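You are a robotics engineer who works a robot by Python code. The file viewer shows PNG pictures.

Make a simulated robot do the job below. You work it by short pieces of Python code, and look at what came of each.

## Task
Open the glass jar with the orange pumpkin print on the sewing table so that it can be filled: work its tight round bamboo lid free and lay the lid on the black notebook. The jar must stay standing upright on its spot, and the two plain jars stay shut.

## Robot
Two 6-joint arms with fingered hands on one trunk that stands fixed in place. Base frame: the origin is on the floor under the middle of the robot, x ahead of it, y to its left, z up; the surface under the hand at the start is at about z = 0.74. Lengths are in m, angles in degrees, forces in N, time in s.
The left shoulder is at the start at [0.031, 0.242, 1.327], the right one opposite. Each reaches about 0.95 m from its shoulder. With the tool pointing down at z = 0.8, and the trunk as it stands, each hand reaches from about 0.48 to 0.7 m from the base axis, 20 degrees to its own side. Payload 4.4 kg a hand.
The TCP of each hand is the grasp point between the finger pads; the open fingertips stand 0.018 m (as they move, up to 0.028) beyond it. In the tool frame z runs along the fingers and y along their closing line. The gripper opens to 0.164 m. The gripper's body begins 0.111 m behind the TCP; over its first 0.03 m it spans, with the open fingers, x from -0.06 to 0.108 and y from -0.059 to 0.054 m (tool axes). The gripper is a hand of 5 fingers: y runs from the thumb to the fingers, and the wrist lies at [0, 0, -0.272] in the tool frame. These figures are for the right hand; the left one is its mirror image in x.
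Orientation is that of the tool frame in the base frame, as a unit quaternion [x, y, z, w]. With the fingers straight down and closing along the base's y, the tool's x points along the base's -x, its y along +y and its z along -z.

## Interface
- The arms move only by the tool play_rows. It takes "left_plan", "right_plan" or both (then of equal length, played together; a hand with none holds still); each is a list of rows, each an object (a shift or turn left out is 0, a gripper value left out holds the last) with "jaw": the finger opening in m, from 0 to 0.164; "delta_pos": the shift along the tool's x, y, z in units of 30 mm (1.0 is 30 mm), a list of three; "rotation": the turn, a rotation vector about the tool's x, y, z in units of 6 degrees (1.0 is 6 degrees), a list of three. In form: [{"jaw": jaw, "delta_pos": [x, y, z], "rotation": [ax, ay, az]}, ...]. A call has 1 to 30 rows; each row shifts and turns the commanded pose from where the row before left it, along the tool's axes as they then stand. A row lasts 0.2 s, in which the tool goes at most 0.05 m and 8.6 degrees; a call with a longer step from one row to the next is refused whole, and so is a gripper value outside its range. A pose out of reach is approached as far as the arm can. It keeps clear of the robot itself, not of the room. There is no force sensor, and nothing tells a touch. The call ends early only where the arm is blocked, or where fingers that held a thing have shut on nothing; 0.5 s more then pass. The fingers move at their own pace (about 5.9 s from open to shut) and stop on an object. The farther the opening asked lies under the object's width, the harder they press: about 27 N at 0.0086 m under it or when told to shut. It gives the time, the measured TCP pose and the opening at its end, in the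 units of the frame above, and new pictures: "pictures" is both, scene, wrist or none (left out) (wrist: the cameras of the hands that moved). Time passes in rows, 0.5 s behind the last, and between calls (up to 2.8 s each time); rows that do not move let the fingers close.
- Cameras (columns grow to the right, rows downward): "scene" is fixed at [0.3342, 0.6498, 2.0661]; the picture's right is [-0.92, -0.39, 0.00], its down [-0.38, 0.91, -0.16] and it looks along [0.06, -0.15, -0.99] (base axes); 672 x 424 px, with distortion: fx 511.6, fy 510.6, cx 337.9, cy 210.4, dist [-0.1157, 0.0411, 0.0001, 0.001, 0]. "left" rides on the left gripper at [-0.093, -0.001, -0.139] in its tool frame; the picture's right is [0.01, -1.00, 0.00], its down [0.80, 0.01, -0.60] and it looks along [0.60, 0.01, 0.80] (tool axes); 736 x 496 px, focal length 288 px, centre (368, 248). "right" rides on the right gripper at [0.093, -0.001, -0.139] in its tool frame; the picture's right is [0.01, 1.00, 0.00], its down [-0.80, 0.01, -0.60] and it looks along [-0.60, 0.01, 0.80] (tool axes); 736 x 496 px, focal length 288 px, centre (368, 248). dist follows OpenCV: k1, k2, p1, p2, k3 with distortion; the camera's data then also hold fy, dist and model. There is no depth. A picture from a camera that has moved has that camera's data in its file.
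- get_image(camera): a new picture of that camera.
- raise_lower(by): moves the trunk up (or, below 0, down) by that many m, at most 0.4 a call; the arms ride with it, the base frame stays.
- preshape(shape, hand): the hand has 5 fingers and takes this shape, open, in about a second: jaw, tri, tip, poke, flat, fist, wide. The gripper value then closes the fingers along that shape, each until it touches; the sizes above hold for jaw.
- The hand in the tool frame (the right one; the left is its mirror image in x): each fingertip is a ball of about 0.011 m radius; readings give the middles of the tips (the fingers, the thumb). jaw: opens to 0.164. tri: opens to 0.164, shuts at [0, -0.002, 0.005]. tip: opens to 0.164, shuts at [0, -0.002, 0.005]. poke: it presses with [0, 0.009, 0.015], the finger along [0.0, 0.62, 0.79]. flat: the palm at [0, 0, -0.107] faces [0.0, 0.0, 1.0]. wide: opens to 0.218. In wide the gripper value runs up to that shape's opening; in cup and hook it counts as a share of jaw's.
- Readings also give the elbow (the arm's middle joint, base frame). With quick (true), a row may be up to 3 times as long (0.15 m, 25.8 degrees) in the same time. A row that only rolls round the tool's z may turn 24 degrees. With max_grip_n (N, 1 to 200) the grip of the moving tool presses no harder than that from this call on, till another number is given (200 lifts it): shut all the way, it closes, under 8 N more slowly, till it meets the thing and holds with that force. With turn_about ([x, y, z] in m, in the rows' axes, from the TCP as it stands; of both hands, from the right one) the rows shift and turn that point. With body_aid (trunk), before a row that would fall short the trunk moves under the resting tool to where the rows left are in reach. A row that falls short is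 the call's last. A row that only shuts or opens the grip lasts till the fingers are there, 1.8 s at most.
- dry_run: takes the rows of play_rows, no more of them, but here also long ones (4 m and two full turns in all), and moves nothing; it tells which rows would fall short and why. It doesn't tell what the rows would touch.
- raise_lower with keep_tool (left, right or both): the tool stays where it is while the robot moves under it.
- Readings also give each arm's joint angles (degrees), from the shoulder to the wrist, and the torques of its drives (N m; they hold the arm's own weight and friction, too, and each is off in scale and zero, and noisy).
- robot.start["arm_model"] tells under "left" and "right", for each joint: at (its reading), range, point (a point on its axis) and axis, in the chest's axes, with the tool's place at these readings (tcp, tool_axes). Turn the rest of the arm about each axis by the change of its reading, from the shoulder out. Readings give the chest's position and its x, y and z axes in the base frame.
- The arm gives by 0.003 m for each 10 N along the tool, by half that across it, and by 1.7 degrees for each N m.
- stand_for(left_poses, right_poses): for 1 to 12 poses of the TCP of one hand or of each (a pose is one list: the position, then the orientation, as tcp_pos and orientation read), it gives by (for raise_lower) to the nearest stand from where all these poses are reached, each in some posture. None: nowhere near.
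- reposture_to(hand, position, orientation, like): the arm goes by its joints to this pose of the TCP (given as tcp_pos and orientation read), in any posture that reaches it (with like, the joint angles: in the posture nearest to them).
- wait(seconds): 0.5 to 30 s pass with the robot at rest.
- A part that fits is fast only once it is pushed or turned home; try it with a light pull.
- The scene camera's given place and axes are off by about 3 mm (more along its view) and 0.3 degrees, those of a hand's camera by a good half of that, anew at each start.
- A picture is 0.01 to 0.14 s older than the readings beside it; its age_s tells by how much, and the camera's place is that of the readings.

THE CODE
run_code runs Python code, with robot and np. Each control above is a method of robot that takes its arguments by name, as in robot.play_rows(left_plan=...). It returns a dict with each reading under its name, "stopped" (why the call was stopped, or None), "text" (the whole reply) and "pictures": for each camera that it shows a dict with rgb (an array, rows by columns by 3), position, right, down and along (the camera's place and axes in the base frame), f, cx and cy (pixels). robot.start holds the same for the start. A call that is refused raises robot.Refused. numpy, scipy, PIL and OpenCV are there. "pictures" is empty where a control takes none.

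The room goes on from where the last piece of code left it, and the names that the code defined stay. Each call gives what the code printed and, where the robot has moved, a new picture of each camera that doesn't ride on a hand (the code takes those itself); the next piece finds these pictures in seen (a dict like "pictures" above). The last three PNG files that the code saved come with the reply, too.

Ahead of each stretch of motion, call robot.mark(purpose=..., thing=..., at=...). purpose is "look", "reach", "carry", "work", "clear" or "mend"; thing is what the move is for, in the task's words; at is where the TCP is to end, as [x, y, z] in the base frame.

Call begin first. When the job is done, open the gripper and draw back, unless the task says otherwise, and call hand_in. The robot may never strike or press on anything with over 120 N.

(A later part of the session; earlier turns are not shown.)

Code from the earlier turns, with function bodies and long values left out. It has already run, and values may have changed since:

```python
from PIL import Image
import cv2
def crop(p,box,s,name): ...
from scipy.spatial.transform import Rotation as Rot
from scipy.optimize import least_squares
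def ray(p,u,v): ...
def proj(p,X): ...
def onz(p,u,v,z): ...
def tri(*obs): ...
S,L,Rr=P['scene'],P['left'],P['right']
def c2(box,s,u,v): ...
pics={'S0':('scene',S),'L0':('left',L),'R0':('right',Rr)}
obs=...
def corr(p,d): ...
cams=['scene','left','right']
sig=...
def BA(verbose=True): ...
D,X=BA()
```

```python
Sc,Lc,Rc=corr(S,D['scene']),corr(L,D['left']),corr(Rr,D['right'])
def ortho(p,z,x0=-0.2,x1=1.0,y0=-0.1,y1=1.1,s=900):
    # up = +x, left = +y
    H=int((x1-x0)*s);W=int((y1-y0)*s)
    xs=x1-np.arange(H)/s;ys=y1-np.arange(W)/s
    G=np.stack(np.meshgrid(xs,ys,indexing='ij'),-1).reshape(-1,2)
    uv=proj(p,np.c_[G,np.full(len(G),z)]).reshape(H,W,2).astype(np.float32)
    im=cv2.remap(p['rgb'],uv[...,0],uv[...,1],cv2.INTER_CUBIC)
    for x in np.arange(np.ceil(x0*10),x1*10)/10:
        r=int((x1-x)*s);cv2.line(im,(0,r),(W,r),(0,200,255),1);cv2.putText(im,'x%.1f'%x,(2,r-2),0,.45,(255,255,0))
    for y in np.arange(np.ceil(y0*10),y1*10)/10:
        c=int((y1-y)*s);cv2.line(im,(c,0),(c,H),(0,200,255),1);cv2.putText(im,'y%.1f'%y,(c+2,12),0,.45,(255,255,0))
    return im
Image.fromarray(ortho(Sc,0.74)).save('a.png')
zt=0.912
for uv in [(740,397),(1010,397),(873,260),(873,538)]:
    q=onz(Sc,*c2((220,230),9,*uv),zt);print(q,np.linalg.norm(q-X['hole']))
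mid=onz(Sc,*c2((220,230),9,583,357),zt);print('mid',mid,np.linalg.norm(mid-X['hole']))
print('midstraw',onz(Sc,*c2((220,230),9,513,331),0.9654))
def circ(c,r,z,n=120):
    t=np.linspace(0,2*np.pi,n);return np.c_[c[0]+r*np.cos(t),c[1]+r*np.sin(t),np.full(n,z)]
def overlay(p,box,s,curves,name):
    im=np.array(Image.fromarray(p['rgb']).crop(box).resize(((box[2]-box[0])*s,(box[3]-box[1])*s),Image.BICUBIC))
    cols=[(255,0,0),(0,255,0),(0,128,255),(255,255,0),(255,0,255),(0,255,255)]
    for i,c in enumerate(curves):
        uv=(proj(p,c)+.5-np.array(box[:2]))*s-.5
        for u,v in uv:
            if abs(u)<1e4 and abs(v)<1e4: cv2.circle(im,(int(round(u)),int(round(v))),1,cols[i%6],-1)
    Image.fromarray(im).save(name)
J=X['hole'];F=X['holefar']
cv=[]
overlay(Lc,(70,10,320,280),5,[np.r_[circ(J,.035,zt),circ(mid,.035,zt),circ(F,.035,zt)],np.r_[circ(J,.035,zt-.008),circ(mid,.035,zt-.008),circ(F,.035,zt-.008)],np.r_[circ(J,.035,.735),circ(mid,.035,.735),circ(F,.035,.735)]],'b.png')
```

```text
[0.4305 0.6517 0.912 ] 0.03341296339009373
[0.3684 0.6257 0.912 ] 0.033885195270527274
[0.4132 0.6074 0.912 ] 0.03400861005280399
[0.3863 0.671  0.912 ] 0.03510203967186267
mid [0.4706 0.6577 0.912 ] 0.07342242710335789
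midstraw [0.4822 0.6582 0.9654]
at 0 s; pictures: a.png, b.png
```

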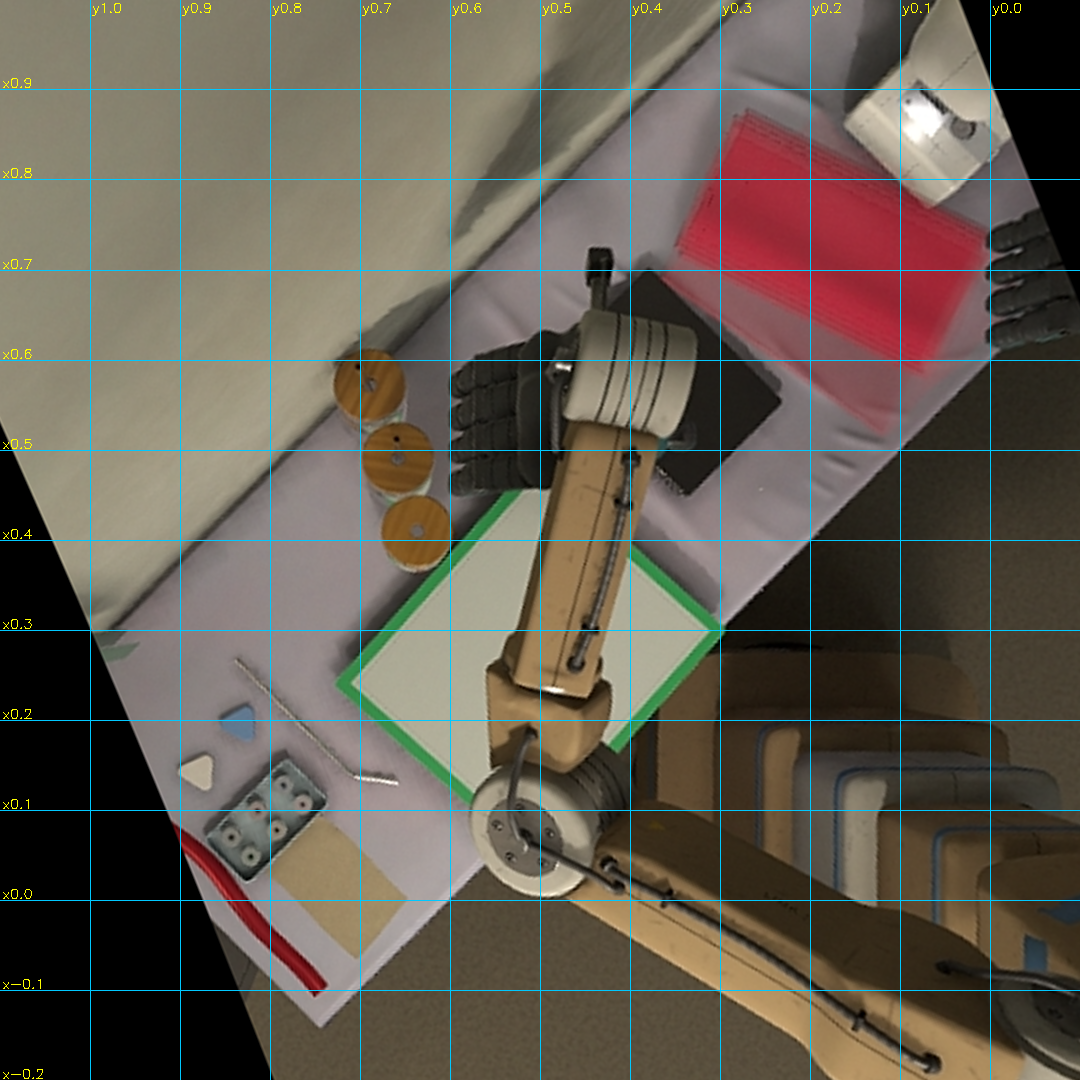

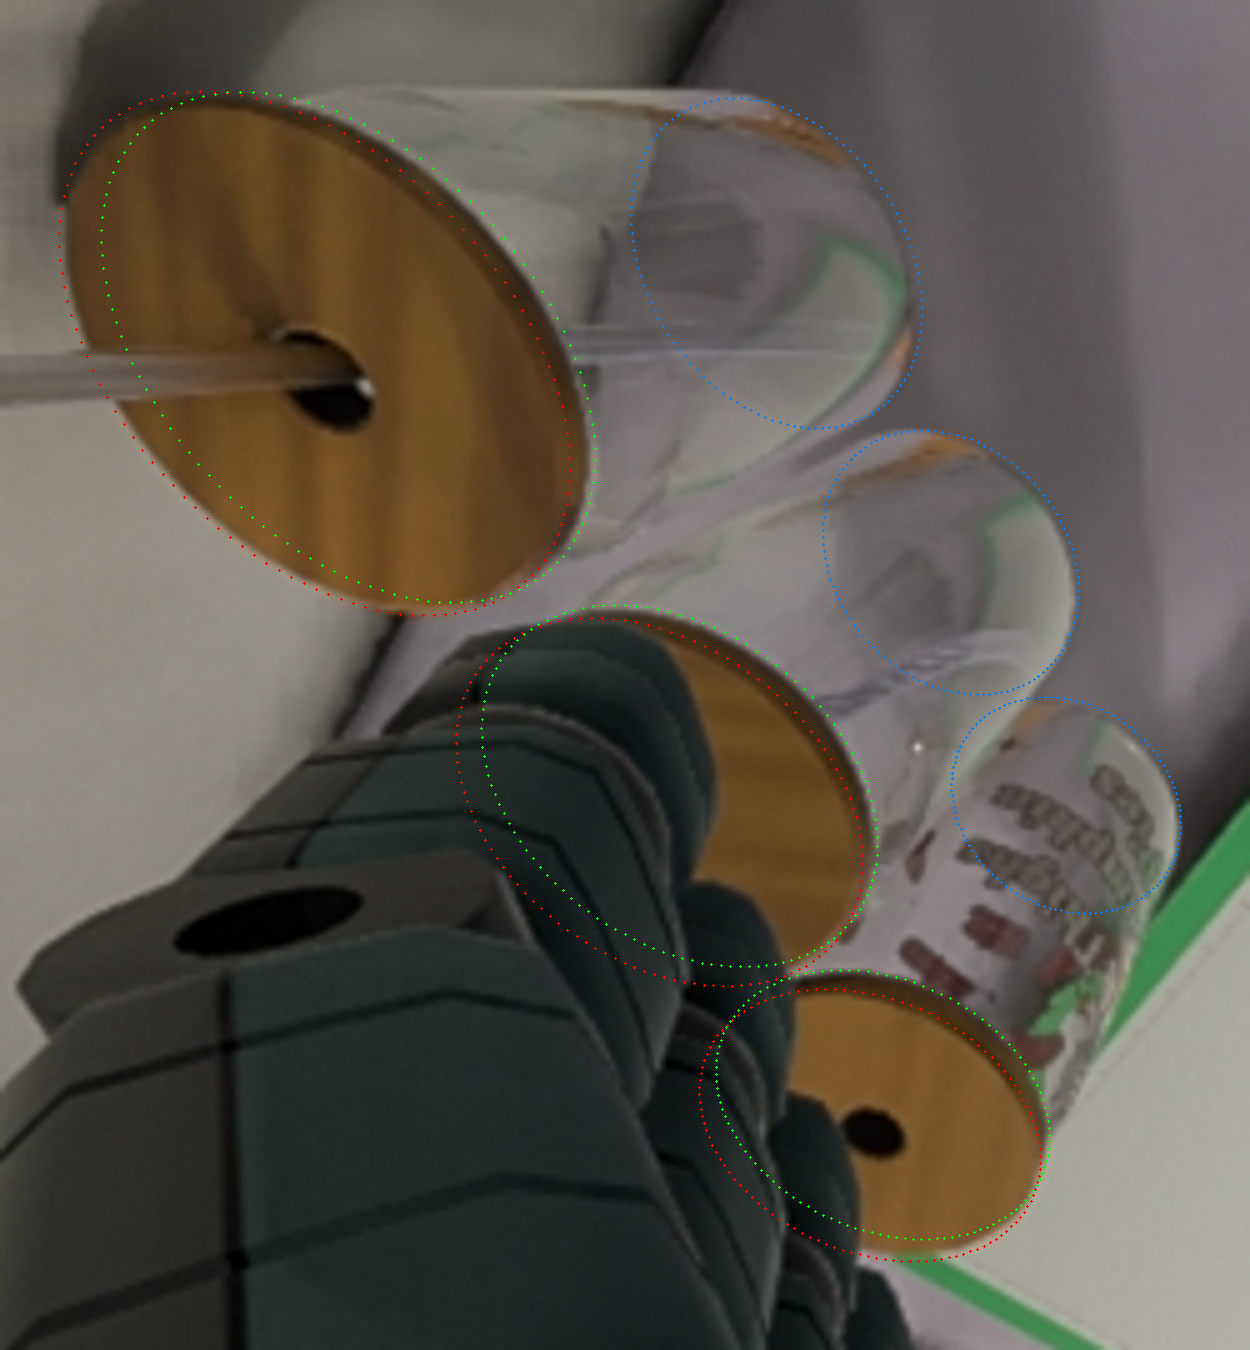

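```python
AM=robot.start['arm_model']
CP=np.array(robot.start['chest position']);CA=np.array(robot.start['chest axes']).T
def fk(hand,q,cp=None,ca=None,pts=False):
    cp=CP if cp is None else cp; ca=CA if ca is None else ca
    m=AM[hand];R=np.eye(3);t=np.zeros(3);ps=[];ax=[]
    for i in range(7):
        a=np.array(m['axis'][i]);p=np.array(m['point'][i])
        ps.append(cp+ca@(R@p+t));ax.append(ca@R@a)
        if not a.any(): continue
        a=a/np.linalg.norm(a);th=np.radians(q[i]-m['at'][i])
        K=np.array([[0,-a[2],a[1]],[a[2],0,-a[0]],[-a[1],a[0],0]])
        Ri=np.eye(3)+np.sin(th)*K+(1-np.cos(th))*K@K
        t=t+R@(p-Ri@p);R=R@Ri
    T=cp+ca@(R@np.array(m['tcp'])+t);O=ca@R@np.array(m['tool_axes']).T
    return (T,O,np.array(ps),np.array(ax)) if pts else (T,O)
for h in ['left','right']:
    T,O,ps,ax=fk(h,robot.start[h+'_joint angles'],pts=True);print(T,O,ps,sep='\n')
idx=[0,1,3,4,5,6]
def full(x):
    q=np.zeros(7);q[idx]=x[:6];return q
rng=np.random.default_rng(0)
def bounds(h):
    r=np.array(AM[h]['range'])[idx];return r[:,0],r[:,1]
lo,hi=bounds('right')
for zz in [0.82,0.87,0.91]:
  for by in [0,-.2,-.3,-.4,-.45,-.5,-.57]:
    best=None
    for k in range(3):
        s=least_squares(lambda x:fk('right',full(x),CP+[0,0,by])[0]-[J[0],J[1],zz],rng.uniform(lo,hi),bounds=(lo,hi),max_nfev=60)
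        if best is None or s.cost<best.cost:best=s
    print(zz,by,np.sqrt(2*best.cost).round(4),best.x.round(0))
```

```text
[0.4712 0.5015 1.0331]
[[-0.9999  0.0003  0.0029]
 [ 0.0003  1.      0.0028]
 [-0.0029  0.0027 -1.    ]]
[[0.0213 0.1704 1.3256]
 [0.0302 0.2418 1.3274]
 [0.0636 0.3303 1.2793]
 [0.1694 0.5328 1.1792]
 [0.2735 0.5398 1.2105]
 [0.4704 0.5008 1.3051]
 [0.4706 0.501  1.2501]]
[0.6077 0.0168 1.0075]
[[-1.      0.0012  0.0054]
 [ 0.0012  1.      0.0024]
 [-0.0054  0.0025 -1.    ]]
[[ 0.0214 -0.1704  1.3256]
 [ 0.0401 -0.2391  1.336 ]
 [ 0.1219 -0.2046  1.278 ]
 [ 0.3276 -0.116   1.1682]
 [ 0.4253 -0.0708  1.1848]
 [ 0.6063  0.0161  1.2795]
 [ 0.6066  0.0162  1.2244]]
0.82 0 0.2859 [ 55. -23.   5. -93.  59. 143.]
0.82 -0.2 0.2442 [ 80. -23.   4. -92.  68. 170.]
0.82 -0.3 0.2166 [  95.  -23.    4.   88.  -69. -149.]
0.82 -0.4 0.1817 [ 108.  -23.    4.   88.  -68. -153.]
0.82 -0.45 0.1621 [114. -23.   4.  88. -66.  58.]
0.82 -0.5 0.142 [119. -23.   4. -93.  63.  78.]
0.82 -0.57 0.1144 [ 126.  -23.    5.  -93.   59. -153.]
0.87 0 0.2758 [  60.  -23.    4.  -93.   62. -161.]
0.87 -0.2 0.2313 [ 87. -23.   4.  88. -69. 170.]
0.87 -0.3 0.2 [101. -23.   4. -92.  69.  54.]
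0.87 -0.4 0.1621 [114. -23.   4.  88. -66. 153.]
0.87 -0.45 0.142 [119. -23.   4. -93.  63. 156.]
0.87 -0.5 0.1221 [124. -23.   5. -93.  60.  93.]
0.87 -0.57 0.0962 [130. -23.   5.  86. -54. 103.]
0.91 0 0.2679 [ 65. -23.   4. -93.  64. -63.]
0.91 -0.2 0.2197 [ 93. -23.   4.  88. -69. 145.]
0.91 -0.3 0.1855 [ 107.  -23.    4.  -92.   68. -171.]
0.91 -0.4 0.1461 [118. -23.   4. -93.  64. 170.]
0.91 -0.45 0.126 [ 123.  -23.    5.  -93.   61. -170.]
0.91 -0.5 0.1069 [128. -23.   5.  87. -57. 171.]
0.91 -0.57 0.0834 [133. -23.   5. -95.  50. -12.]
at 0 s; pictures: none, as the robot has not moved
```

```python
def pose(T,O): return [float(v) for v in T]+[float(v) for v in Rot.from_matrix(O).as_quat()]
def frame(z,yhint):
    z=np.array(z,float);z/=np.linalg.norm(z);y=np.array(yhint,float);y=y-z*(y@z);y/=np.linalg.norm(y);return np.c_[np.cross(y,z),y,z]
import time
t0=time.time()
r=robot.stand_for(right_poses=[pose([J[0],J[1],.87],frame([.1,1,0],[-1,0,0]))]);print(r,time.time()-t0)
for q in [[130,-22,0,6,86,-54,103],[100,-22,0,6,86,-54,103],[60,-22,0,6,86,-54,103]]:
  for by in [-.55,-.3,0]:
    T,O=fk('right',q,CP+[0,0,by])
    r=robot.stand_for(right_poses=[pose(T-O[:,2]*.02,O)]);print(q,by,T,O[:,2],r['text'])
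```

```text
{'stopped': None, 'text': 'by: None', 'by': None, 'pictures': {}} 0.13294768333435059
[130, -22, 0, 6, 86, -54, 103] -0.55 [0.4093 0.5446 0.9407] [-0.046   0.9453 -0.323 ] by: None
[130, -22, 0, 6, 86, -54, 103] -0.3 [0.4093 0.5446 1.1907] [-0.046   0.9453 -0.323 ] by: None
[130, -22, 0, 6, 86, -54, 103] 0 [0.4093 0.5446 1.4907] [-0.046   0.9453 -0.323 ] by: None
[100, -22, 0, 6, 86, -54, 103] -0.55 [0.5416 0.4728 0.7073] [-0.0548  0.9529 -0.2984] by: None
[100, -22, 0, 6, 86, -54, 103] -0.3 [0.5416 0.4728 0.9573] [-0.0548  0.9529 -0.2984] by: None
[100, -22, 0, 6, 86, -54, 103] 0 [0.5416 0.4728 1.2573] [-0.0548  0.9529 -0.2984] by: None
[60, -22, 0, 6, 86, -54, 103] -0.55 [0.4998 0.3649 0.359 ] [-0.0448  0.9631 -0.2654] by: None
[60, -22, 0, 6, 86, -54, 103] -0.3 [0.4998 0.3649 0.609 ] [-0.0448  0.9631 -0.2654] by: None
[60, -22, 0, 6, 86, -54, 103] 0 [0.4998 0.3649 0.909 ] [-0.0448  0.9631 -0.2654] by: None
at 0 s; pictures: scene
```

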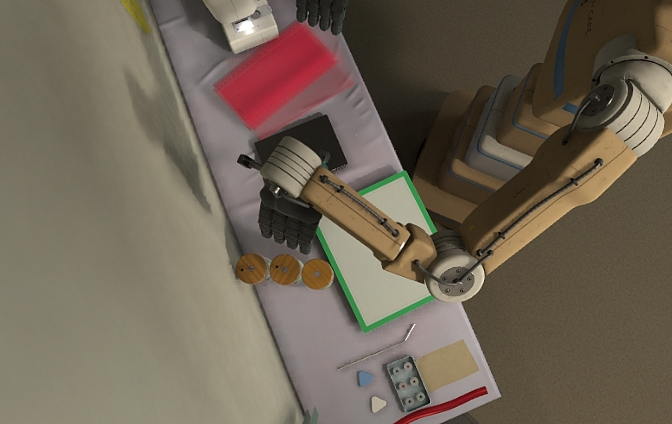

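```python
for j2 in [-21,-18,-15,-10]:
  for j4 in [12,25,45]:
    q=[110,j2,0,j4,86,-50,90]
    T,O=fk('right',q,CP+[0,0,-.45])
    r=robot.stand_for(right_poses=[pose(T+[.007,.003,-.007],O)]);print(q,T,O[:,2],r['text'])
n=0
for az in [40,55,70,85,100]:
  for el in [-10,10,30,50,70,90]:
    z=[np.cos(np.radians(az))*np.cos(np.radians(el)),np.sin(np.radians(az))*np.cos(np.radians(el)),-np.sin(np.radians(el))]
    r=robot.stand_for(right_poses=[pose([J[0],J[1]-.02,.88],frame(z,[np.sin(np.radians(az)),-np.cos(np.radians(az)),0]))])
    if r['by'] is not None: print(az,el,r['by']);n+=1
print('reachable at jar',n)
```

```text
[110, -21, 0, 12, 86, -50, 90] [0.5202 0.5063 0.954 ] [-0.001   0.9774 -0.2113] by: None
[110, -21, 0, 25, 86, -50, 90] [0.4635 0.5195 1.0519] [-0.0744  0.9935 -0.0861] by: None
[110, -21, 0, 45, 86, -50, 90] [0.3483 0.5033 1.1824] [-0.2228  0.9716  0.0802] by: None
[110, -18, 0, 12, 86, -50, 90] [0.5536 0.4819 0.974 ] [ 0.048   0.9799 -0.1938] by: None
[110, -18, 0, 25, 86, -50, 90] [0.4961 0.496  1.0714] [-0.0263  0.9973 -0.0693] by: None
[110, -18, 0, 45, 86, -50, 90] [0.3783 0.483  1.1999] [-0.1781  0.9795  0.0945] by: None
[110, -15, 0, 12, 86, -50, 90] [0.5855 0.4555 0.994 ] [ 0.0969  0.9797 -0.1755] by: None
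[110, -15, 0, 25, 86, -50, 90] [0.5273 0.4707 1.0908] [ 0.0216  0.9984 -0.0518] by: None
[110, -15, 0, 45, 86, -50, 90] [0.4072 0.4611 1.2174] [-0.1333  0.985   0.1095] by: None
[110, -10, 0, 12, 86, -50, 90] [0.6352 0.4077 1.0273] [ 0.1775  0.9736 -0.1435] by: None
[110, -10, 0, 25, 86, -50, 90] [0.576  0.4246 1.1232] [ 0.1008  0.9947 -0.021 ] by: None
[110, -10, 0, 45, 86, -50, 90] [0.4522 0.4209 1.2466] [-0.0587  0.9889  0.1362] by: None
reachable at jar 0
at 0 s; pictures: scene
```

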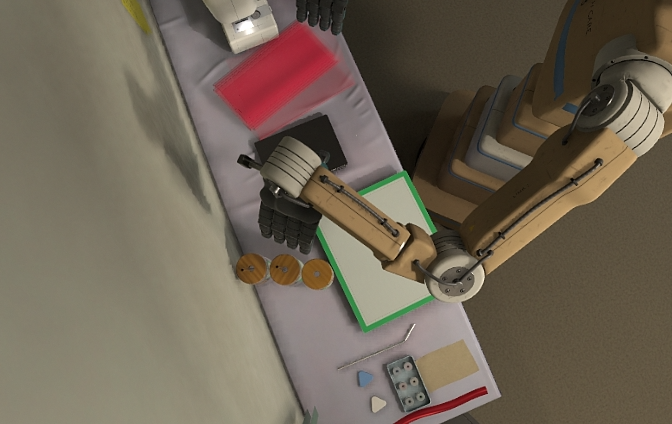

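```python
st=robot.start
print(robot.stand_for(right_poses=[list(st['right_tcp_pos'])+list(st['right_orientation'])])['text'])
for q in [[70,-10,0,50,0,-100,-60],[70,-18,0,40,20,-90,-60],[70,-18,0,40,60,-50,0],[70,-18,0,40,86,-50,90],[70,-10,0,40,86,-50,90],[70,0,0,40,86,-50,90],[100,-10,0,30,86,-50,90],[100,-18,0,30,60,-50,90]]:
  for by in [0,-.2,-.45]:
    T,O=fk('right',q,CP+[0,0,by])
    r=robot.stand_for(right_poses=[pose(T+[.007,.003,-.007],O)]);print(q,by,T,O[:,2],r['text'])
```

```text
by: 0.0
[70, -10, 0, 50, 0, -100, -60] 0 [0.6943 0.0408 1.0576] [ 0.2691  0.0102 -0.9631] by: None
[70, -10, 0, 50, 0, -100, -60] -0.2 [0.6943 0.0408 0.8576] [ 0.2691  0.0102 -0.9631] by: -0.3
[70, -10, 0, 50, 0, -100, -60] -0.45 [0.6943 0.0408 0.6076] [ 0.2691  0.0102 -0.9631] by: None
[70, -18, 0, 40, 20, -90, -60] 0 [0.6009 0.2146 1.0048] [ 0.0263  0.3697 -0.9288] by: None
[70, -18, 0, 40, 20, -90, -60] -0.2 [0.6009 0.2146 0.8048] [ 0.0263  0.3697 -0.9288] by: None
[70, -18, 0, 40, 20, -90, -60] -0.45 [0.6009 0.2146 0.5548] [ 0.0263  0.3697 -0.9288] by: None
[70, -18, 0, 40, 60, -50, 0] 0 [0.661  0.3684 1.1888] [ 0.2469  0.9356 -0.2524] by: None
[70, -18, 0, 40, 60, -50, 0] -0.2 [0.661  0.3684 0.9888] [ 0.2469  0.9356 -0.2524] by: None
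[70, -18, 0, 40, 60, -50, 0] -0.45 [0.661  0.3684 0.7388] [ 0.2469  0.9356 -0.2524] by: None
[70, -18, 0, 40, 86, -50, 90] 0 [0.626  0.3835 1.2743] [0.118  0.9911 0.0624] by: None
[70, -18, 0, 40, 86, -50, 90] -0.2 [0.626  0.3835 1.0743] [0.118  0.9911 0.0624] by: None
[70, -18, 0, 40, 86, -50, 90] -0.45 [0.626  0.3835 0.8243] [0.118  0.9911 0.0624] by: None
[70, -10, 0, 40, 86, -50, 90] 0 [0.7014 0.3024 1.2702] [0.2392 0.9707 0.0216] by: None
[70, -10, 0, 40, 86, -50, 90] -0.2 [0.7014 0.3024 1.0702] [0.2392 0.9707 0.0216] by: -0.4
[70, -10, 0, 40, 86, -50, 90] -0.45 [0.7014 0.3024 0.8202] [0.2392 0.9707 0.0216] by: None
[70, 0, 0, 40, 86, -50, 90] 0 [0.7804 0.1887 1.2748] [ 0.3875  0.9217 -0.0207] by: None
[70, 0, 0, 40, 86, -50, 90] -0.2 [0.7804 0.1887 1.0748] [ 0.3875  0.9217 -0.0207] by: -0.4
[70, 0, 0, 40, 86, -50, 90] -0.45 [0.7804 0.1887 0.8248] [ 0.3875  0.9217 -0.0207] by: -0.5
[100, -10, 0, 30, 86, -50, 90] 0 [0.6177 0.3982 1.5131] [0.119  0.9929 0.0066] by: None
[100, -10, 0, 30, 86, -50, 90] -0.2 [0.6177 0.3982 1.3131] [0.119  0.9929 0.0066] by: None
[100, -10, 0, 30, 86, -50, 90] -0.45 [0.6177 0.3982 1.0631] [0.119  0.9929 0.0066] by: None
[100, -18, 0, 30, 60, -50, 90] 0 [0.6    0.4553 1.41  ] [ 0.2254  0.9388 -0.2607] by: None
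[100, -18, 0, 30, 60, -50, 90] -0.2 [0.6    0.4553 1.21  ] [ 0.2254  0.9388 -0.2607] by: None
[100, -18, 0, 30, 60, -50, 90] -0.45 [0.6    0.4553 0.96  ] [ 0.2254  0.9388 -0.2607] by: None
at 0 s; pictures: scene
```

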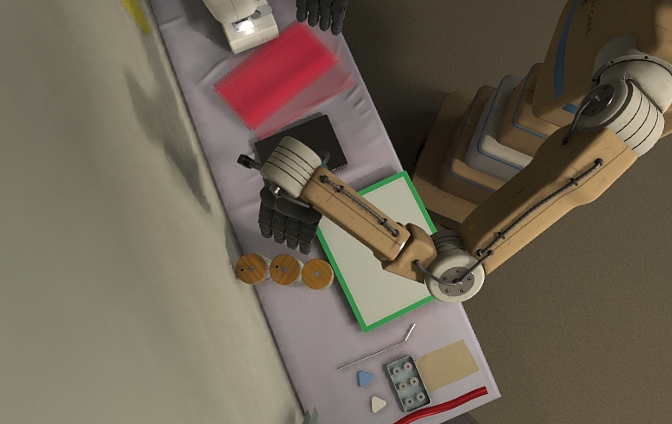

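```python
OFF={'left':np.array([.0083,.003,-.007]),'right':np.array([.0067,.0035,-.0069])}
def ik(h,T,O,q0,by=0):
    lo,hi=bounds(h)
    def f(x):
        t,o=fk(h,full(x),CP+[0,0,by]+OFF[h]);return np.r_[t-T,.3*Rot.from_matrix(o@O.T).as_rotvec()]
    s=least_squares(f,np.array(q0)[idx]);return full(s.x),np.sqrt(2*s.cost)
def down(yaw): return Rot.from_euler('z',yaw,degrees=True).as_matrix()@np.diag([-1.,1,-1])
q0=st['left_joint angles']
NB=(X['nb1']+X['nb3'])/2;print('NB',NB)
for by in [0,-.05,-.1]:
  for T,yaw in [([J[0],J[1],1.0],15),([J[0],J[1],.97],15),([J[0],J[1],.92],15),([.5,.5,.97],0),([NB[0],NB[1],.78],-10),([NB[0]-.02,NB[1]-.015,.78],-10)]:
    q,e=ik('left',np.array(T),down(yaw),q0,by);print(by,np.round(T,3),q.round(0),round(e,4))
def cur(r,h): return np.array(r[h+'_tcp_pos']),Rot.from_quat(r[h+'_orientation']).as_matrix()
def rows_from(T0,O0,poses):
    rows=[]
    for p in poses:
        T,O=p[0],p[1]
        row={'delta_pos':[float(v) for v in O0.T@(np.array(T)-T0)/.03],'rotation':[float(v) for v in np.degrees(Rot.from_matrix(O0.T@O).as_rotvec())/6]}
        if len(p)>2 and p[2] is not None: row['jaw']=float(p[2])
        rows.append(row);T0,O0=np.array(T),O
    return rows
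def slerp(O0,O1,s): return O0@Rot.from_rotvec(Rot.from_matrix(O0.T@O1).as_rotvec()*s).as_matrix()
def bez(ps,s):
    ps=[np.array(p,float) for p in ps]
    while len(ps)>1: ps=[a+(b-a)*s for a,b in zip(ps,ps[1:])]
    return ps[0]
def ease(n): 
    t=np.arange(1,n+1)/n;return t*t*(3-2*t)
T0,O0=cur(st,'left')
path=[(bez([T0,[.41,.54,1.015],[J[0]-.003,J[1]-.01,1.0],[J[0],J[1],.965]],s),slerp(O0,down(15),s),.09) for s in ease(13)]
print(robot.dry_run(left_plan=rows_from(T0,O0,path))['text'])
for p in path: print(p[0],ik('left',p[0],p[1],q0)[0].round(1))
```

```text
NB [0.5745 0.3589 0.7447]
0 [0.4   0.639 1.   ] [  5.  80.   0.  86.  79. -94. 102.] 0.0
0 [0.4   0.639 0.97 ] [  5.  76.   0.  85.  76. -93. 101.] 0.0
0 [0.4   0.639 0.92 ] [  5.  69.   0.  82.  69. -91.  99.] 0.0
0 [0.5  0.5  0.97] [  25.   51.    0.   88.   52. -112.   96.] 0.0
0 [0.575 0.359 0.78 ] [ 31.  21.   0.  64.  20. -95.  80.] 0.0
0 [0.555 0.344 0.78 ] [ 27.  19.   0.  71.  19. -98.  82.] 0.0
-0.05 [0.4   0.639 1.   ] [  6.  86.   0.  86.  85. -95. 103.] 0.0
-0.05 [0.4   0.639 0.97 ] [  5.  82.   0.  86.  82. -94. 103.] 0.0
-0.05 [0.4   0.639 0.92 ] [  5.  76.   0.  85.  76. -93. 101.] 0.0
-0.05 [0.5  0.5  0.97] [  29.   55.    0.   89.   57. -116.   98.] 0.0
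-0.05 [0.575 0.359 0.78 ] [  32.   23.    0.   71.   22. -103.   82.] 0.0
-0.05 [0.555 0.344 0.78 ] [  28.   21.    0.   78.   21. -105.   84.] 0.0
-0.1 [0.4   0.639 1.   ] [  8.  91.   0.  86.  90. -98. 103.] 0.0
-0.1 [0.4   0.639 0.97 ] [  7.  88.   0.  86.  88. -96. 103.] 0.0
-0.1 [0.4   0.639 0.92 ] [  5.  82.   0.  86.  82. -94. 103.] 0.0
-0.1 [0.5  0.5  0.97] [  33.   58.    0.   90.   61. -121.  100.] 0.0
-0.1 [0.575 0.359 0.78 ] [  33.   25.    0.   77.   25. -109.   84.] 0.0
-0.1 [0.555 0.344 0.78 ] [  30.   23.    0.   83.   24. -112.   86.] 0.0
every row is in reach
left fingertips at the last pose, as now bent (base frame): [[0.415, 0.739, 0.962], [0.387, 0.732, 0.962], [0.36, 0.724, 0.962], [0.332, 0.717, 0.962], [0.422, 0.544, 0.964]]
[0.476  0.5063 1.0254] [  24.5   59.4    0.    93.6   62.5 -114.7  101.4]
[0.4669 0.5119 1.0238] [  22.5   61.4    0.    94.7   64.5 -113.2  102.5]
[0.4543 0.5215 1.0213] [  19.6   64.4    0.    95.8   67.3 -110.7  103.7]
[0.4406 0.5351 1.0178] [  16.1   68.     0.    96.5   70.5 -107.2  104.6]
[0.4276 0.5523 1.0132] [  12.4   71.7    0.    96.2   73.5 -103.3  104.7]
[0.4168 0.5714 1.0077] [  9.1  74.8   0.   94.9  75.8 -99.6 104.2]
[0.4088 0.5906 1.0011] [  6.6  76.9   0.   93.   77.3 -96.5 103.2]
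[0.4035 0.6078 0.9937] [  5.   77.7   0.   90.7  77.8 -94.6 102.2]
[0.4007 0.6213 0.9858] [  4.4  77.5   0.   88.4  77.5 -93.5 101.3]
[0.3995 0.6306 0.9781] [  4.3  76.9   0.   86.6  76.7 -92.9 100.9]
[0.3994 0.6358 0.9715] [  4.4  76.    0.   85.4  75.8 -92.7 100.8]
[0.3996 0.638  0.9668] [  4.5  75.4   0.   84.7  75.1 -92.6 100.9]
[0.3997 0.6386 0.965 ] [  4.6  75.1   0.   84.5  74.9 -92.6 101. ]
at 0 s; pictures: scene
```

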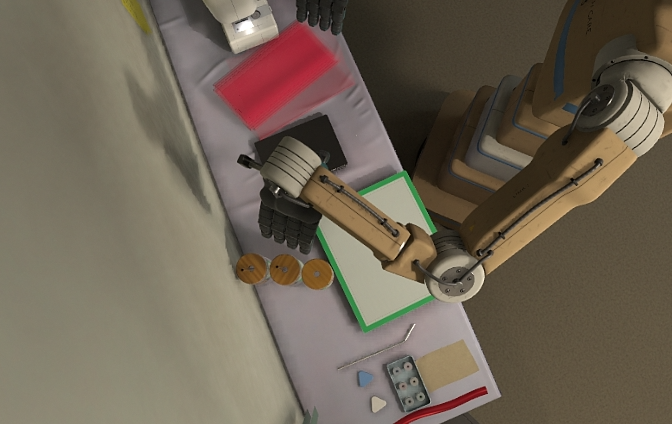

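```python
robot.mark(purpose='reach',thing='bamboo lid of the pumpkin jar',at=[float(J[0]),float(J[1]),.965])
r=robot.preshape(shape='tri',hand='left');print(r['text'])
g=robot.get_image(camera='left');Image.fromarray(g['pictures']['left']['rgb']).save('a.png')
```

```text
time_s: 0.9
left_tcp_pos: [0.4798, 0.5048, 1.0263]
left_orientation: [0.001, 1.0, -0.001, -0.001]
left_gripper_width: 0.164
left_shape: tri
left_fingertips: [[-0.0429, 0.0925, 0.0053], [-0.0138, 0.0935, 0.0059], [0.0145, 0.093, 0.0063], [0.0432, 0.0932, 0.0058], [-0.0006, -0.097, 0.0031]]
left_joint angles: [25.2, 58.5, 0.0, 93.4, 61.4, -115.2, 101.1]
left_joint torques: [18.72, 11.79, 1.16, 2.93, -0.34, -0.03, 0.08]
left_elbow: [0.1694, 0.5333, 1.1806]
right_tcp_pos: [0.6136, 0.0207, 1.0018]
right_orientation: [0.001, 1.0, -0.001, -0.001]
right_gripper_width: 0.1641
right_shape: jaw
right_fingertips: [[0.0426, 0.0934, 0.0067], [0.0146, 0.0927, 0.0069], [-0.0139, 0.0927, 0.0072], [-0.0431, 0.0922, 0.0067], [-0.0003, -0.096, 0.0034]]
right_joint angles: [61.4, -10.9, 0.0, 58.6, 2.7, -115.1, -64.3]
right_joint torques: [24.77, -2.14, 2.74, 8.81, 0.37, 0.54, 0.65]
right_elbow: [0.3285, -0.1173, 1.167]
trunk travel left (down, up): [-0.577, 0.165]
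chest position: [0.0102, 0.0052, 1.3246]
chest axes: [[0.9999, -0.0001, -0.0134], [0.0, 1.0, -0.0039], [0.0134, 0.0039, 0.9999]]
at 1 s; pictures: scene, a.png
```

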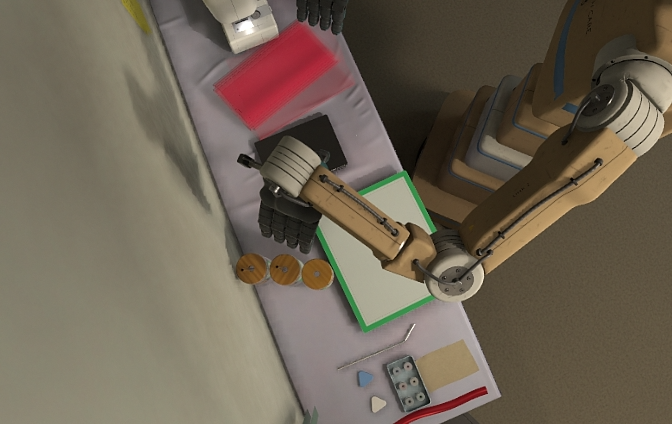

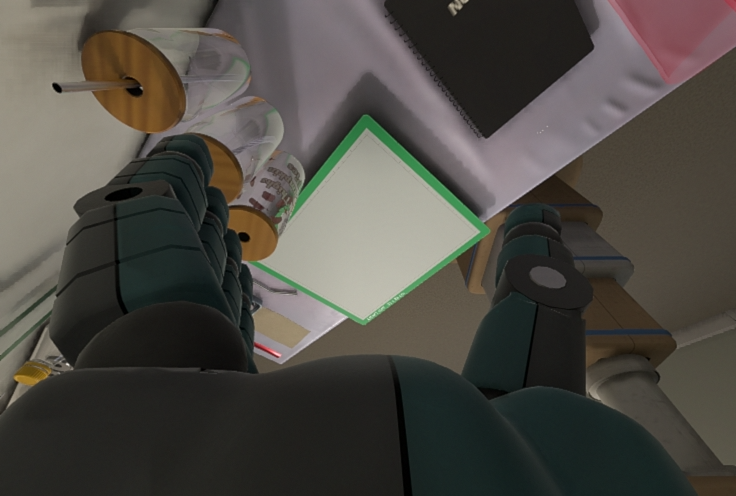

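```python
def show(r,h='left'):
    T,O=cur(r,h)
    print('t',r['time_s'],'stopped',r['stopped'],'tcp',T,'w',r[h+'_gripper_width'],'rot vs down15',np.degrees(Rot.from_matrix(down(15).T@O).as_rotvec()).round(2))
    print(' tips',np.array(r[h+'_fingertips']).tolist())
    print(' tips base',(np.array(r[h+'_fingertips'])@O.T+T).round(4).tolist())
    print(' q',r[h+'_joint angles'],'tau',r[h+'_joint torques'],'chest',r['chest position'])
T0,O0=cur(r,'left')
path=[(bez([T0,[.41,.54,1.015],[J[0]-.003,J[1]-.01,1.0],[J[0],J[1],.965]],s),slerp(O0,down(15),s),.085) for s in ease(13)]
r=robot.play_rows(left_plan=rows_from(T0,O0,path));show(r)
g=robot.get_image(camera='left');L1=g['pictures']['left'];print(g.keys())
crop(L1,(0,0,736,496),2,'a.png')
```

```text
t 4.7 stopped None tcp [0.3954 0.6361 0.9668] w 0.0843 rot vs down15 [ 0.    0.   -0.06]
 tips [[-0.0425, 0.0532, 0.0076], [-0.0141, 0.0525, 0.0067], [0.0136, 0.0532, 0.0068], [0.0429, 0.0528, 0.0071], [0.0002, -0.0558, 0.0039]]
 tips base [[0.4226, 0.6985, 0.9592], [0.3954, 0.6905, 0.9601], [0.3684, 0.6839, 0.96], [0.3403, 0.6759, 0.9597], [0.4097, 0.5822, 0.9629]]
 q [3.6, 76.0, 0.0, 85.8, 75.6, -91.8, 102.0] tau [13.0, 15.01, 0.84, 1.17, -0.22, -0.11, 0.09] chest [0.0095, 0.0049, 1.3238]
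dict_keys(['stopped', 'text', 'taken', 'pictures'])
at 5 s; pictures: scene, a.png
```

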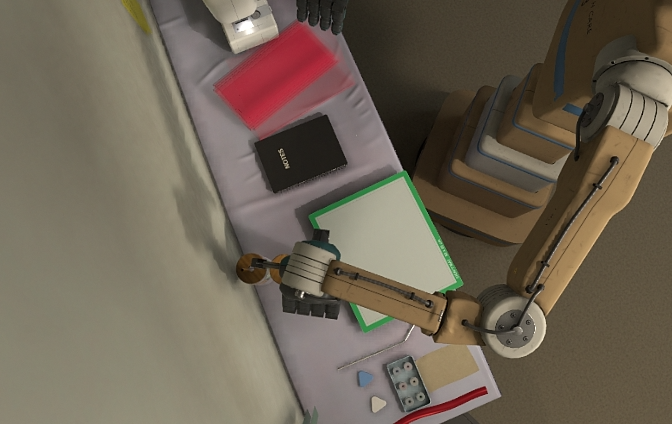

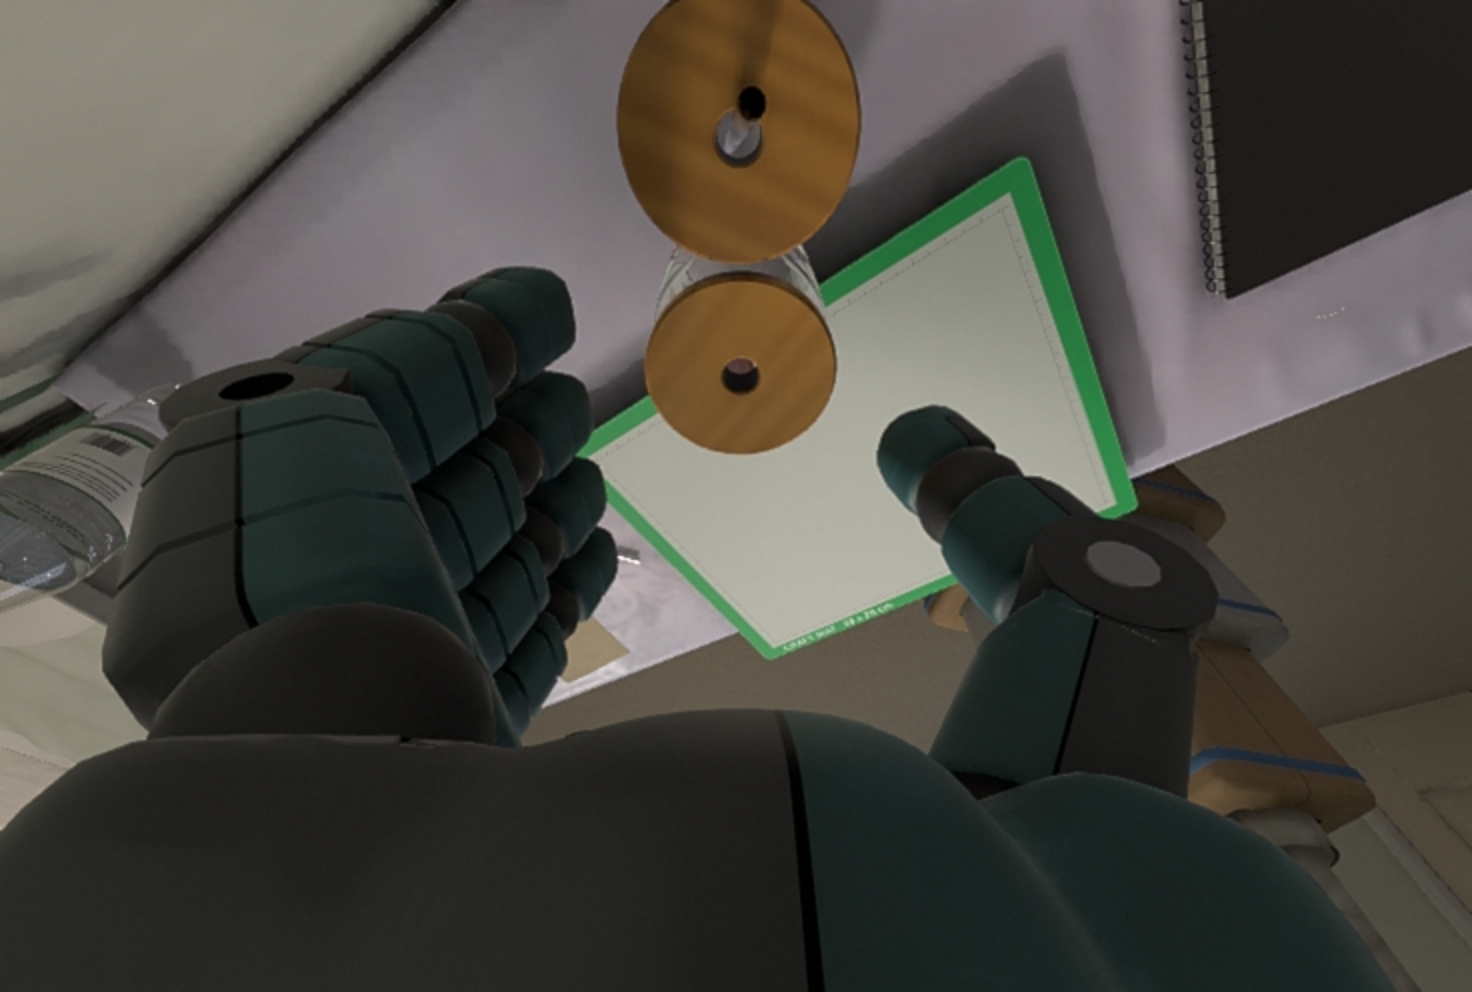

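```python
print(g['taken'] if not isinstance(g['taken'],dict) else g['taken'].keys(), g['text'])
print({k:v for k,v in L1.items() if k!='rgb'})
T,O=cur(r,'left');print(T+O@[-.093,-.001,-.139])
T,O=cur(st,'left');CAMP=O.T@(L['position']-T);CAMR=O.T@np.c_[L['right'],L['down'],L['along']];print(CAMP,CAMR)
def tcp_of(p):
    O=np.c_[p['right'],p['down'],p['along']]@CAMR.T;O=Rot.from_matrix(O).as_matrix();return p['position']-O@CAMP,O
print(tcp_of(L1)[0])
S1=seen['scene']
crop(L1,(290,0,450,240),6,'a.png')
crop(L1,(480,60,700,280),6,'b.png')
crop(S1,(240,100,480,340),6,'c.png')
```

```text
taken
{'position': array([0.4865, 0.6601, 1.1063]), 'right': array([ 0.2453, -0.9694,  0.0012]), 'down': array([-0.7753, -0.1954,  0.6006]), 'along': array([-0.5821, -0.1482, -0.7996]), 'f': 287.9, 'cx': 368.0, 'cy': 248.0, 'age_s': 0.139}
[0.4855 0.6593 1.1058]
[-0.0916  0.0014 -0.1382] [[ 0.012   0.7986  0.6018]
 [-0.9999  0.0096  0.0072]
 [-0.0001 -0.6018  0.7986]]
[0.3986 0.6351 0.968 ]
at 5 s; pictures: a.png, b.png, c.png
```

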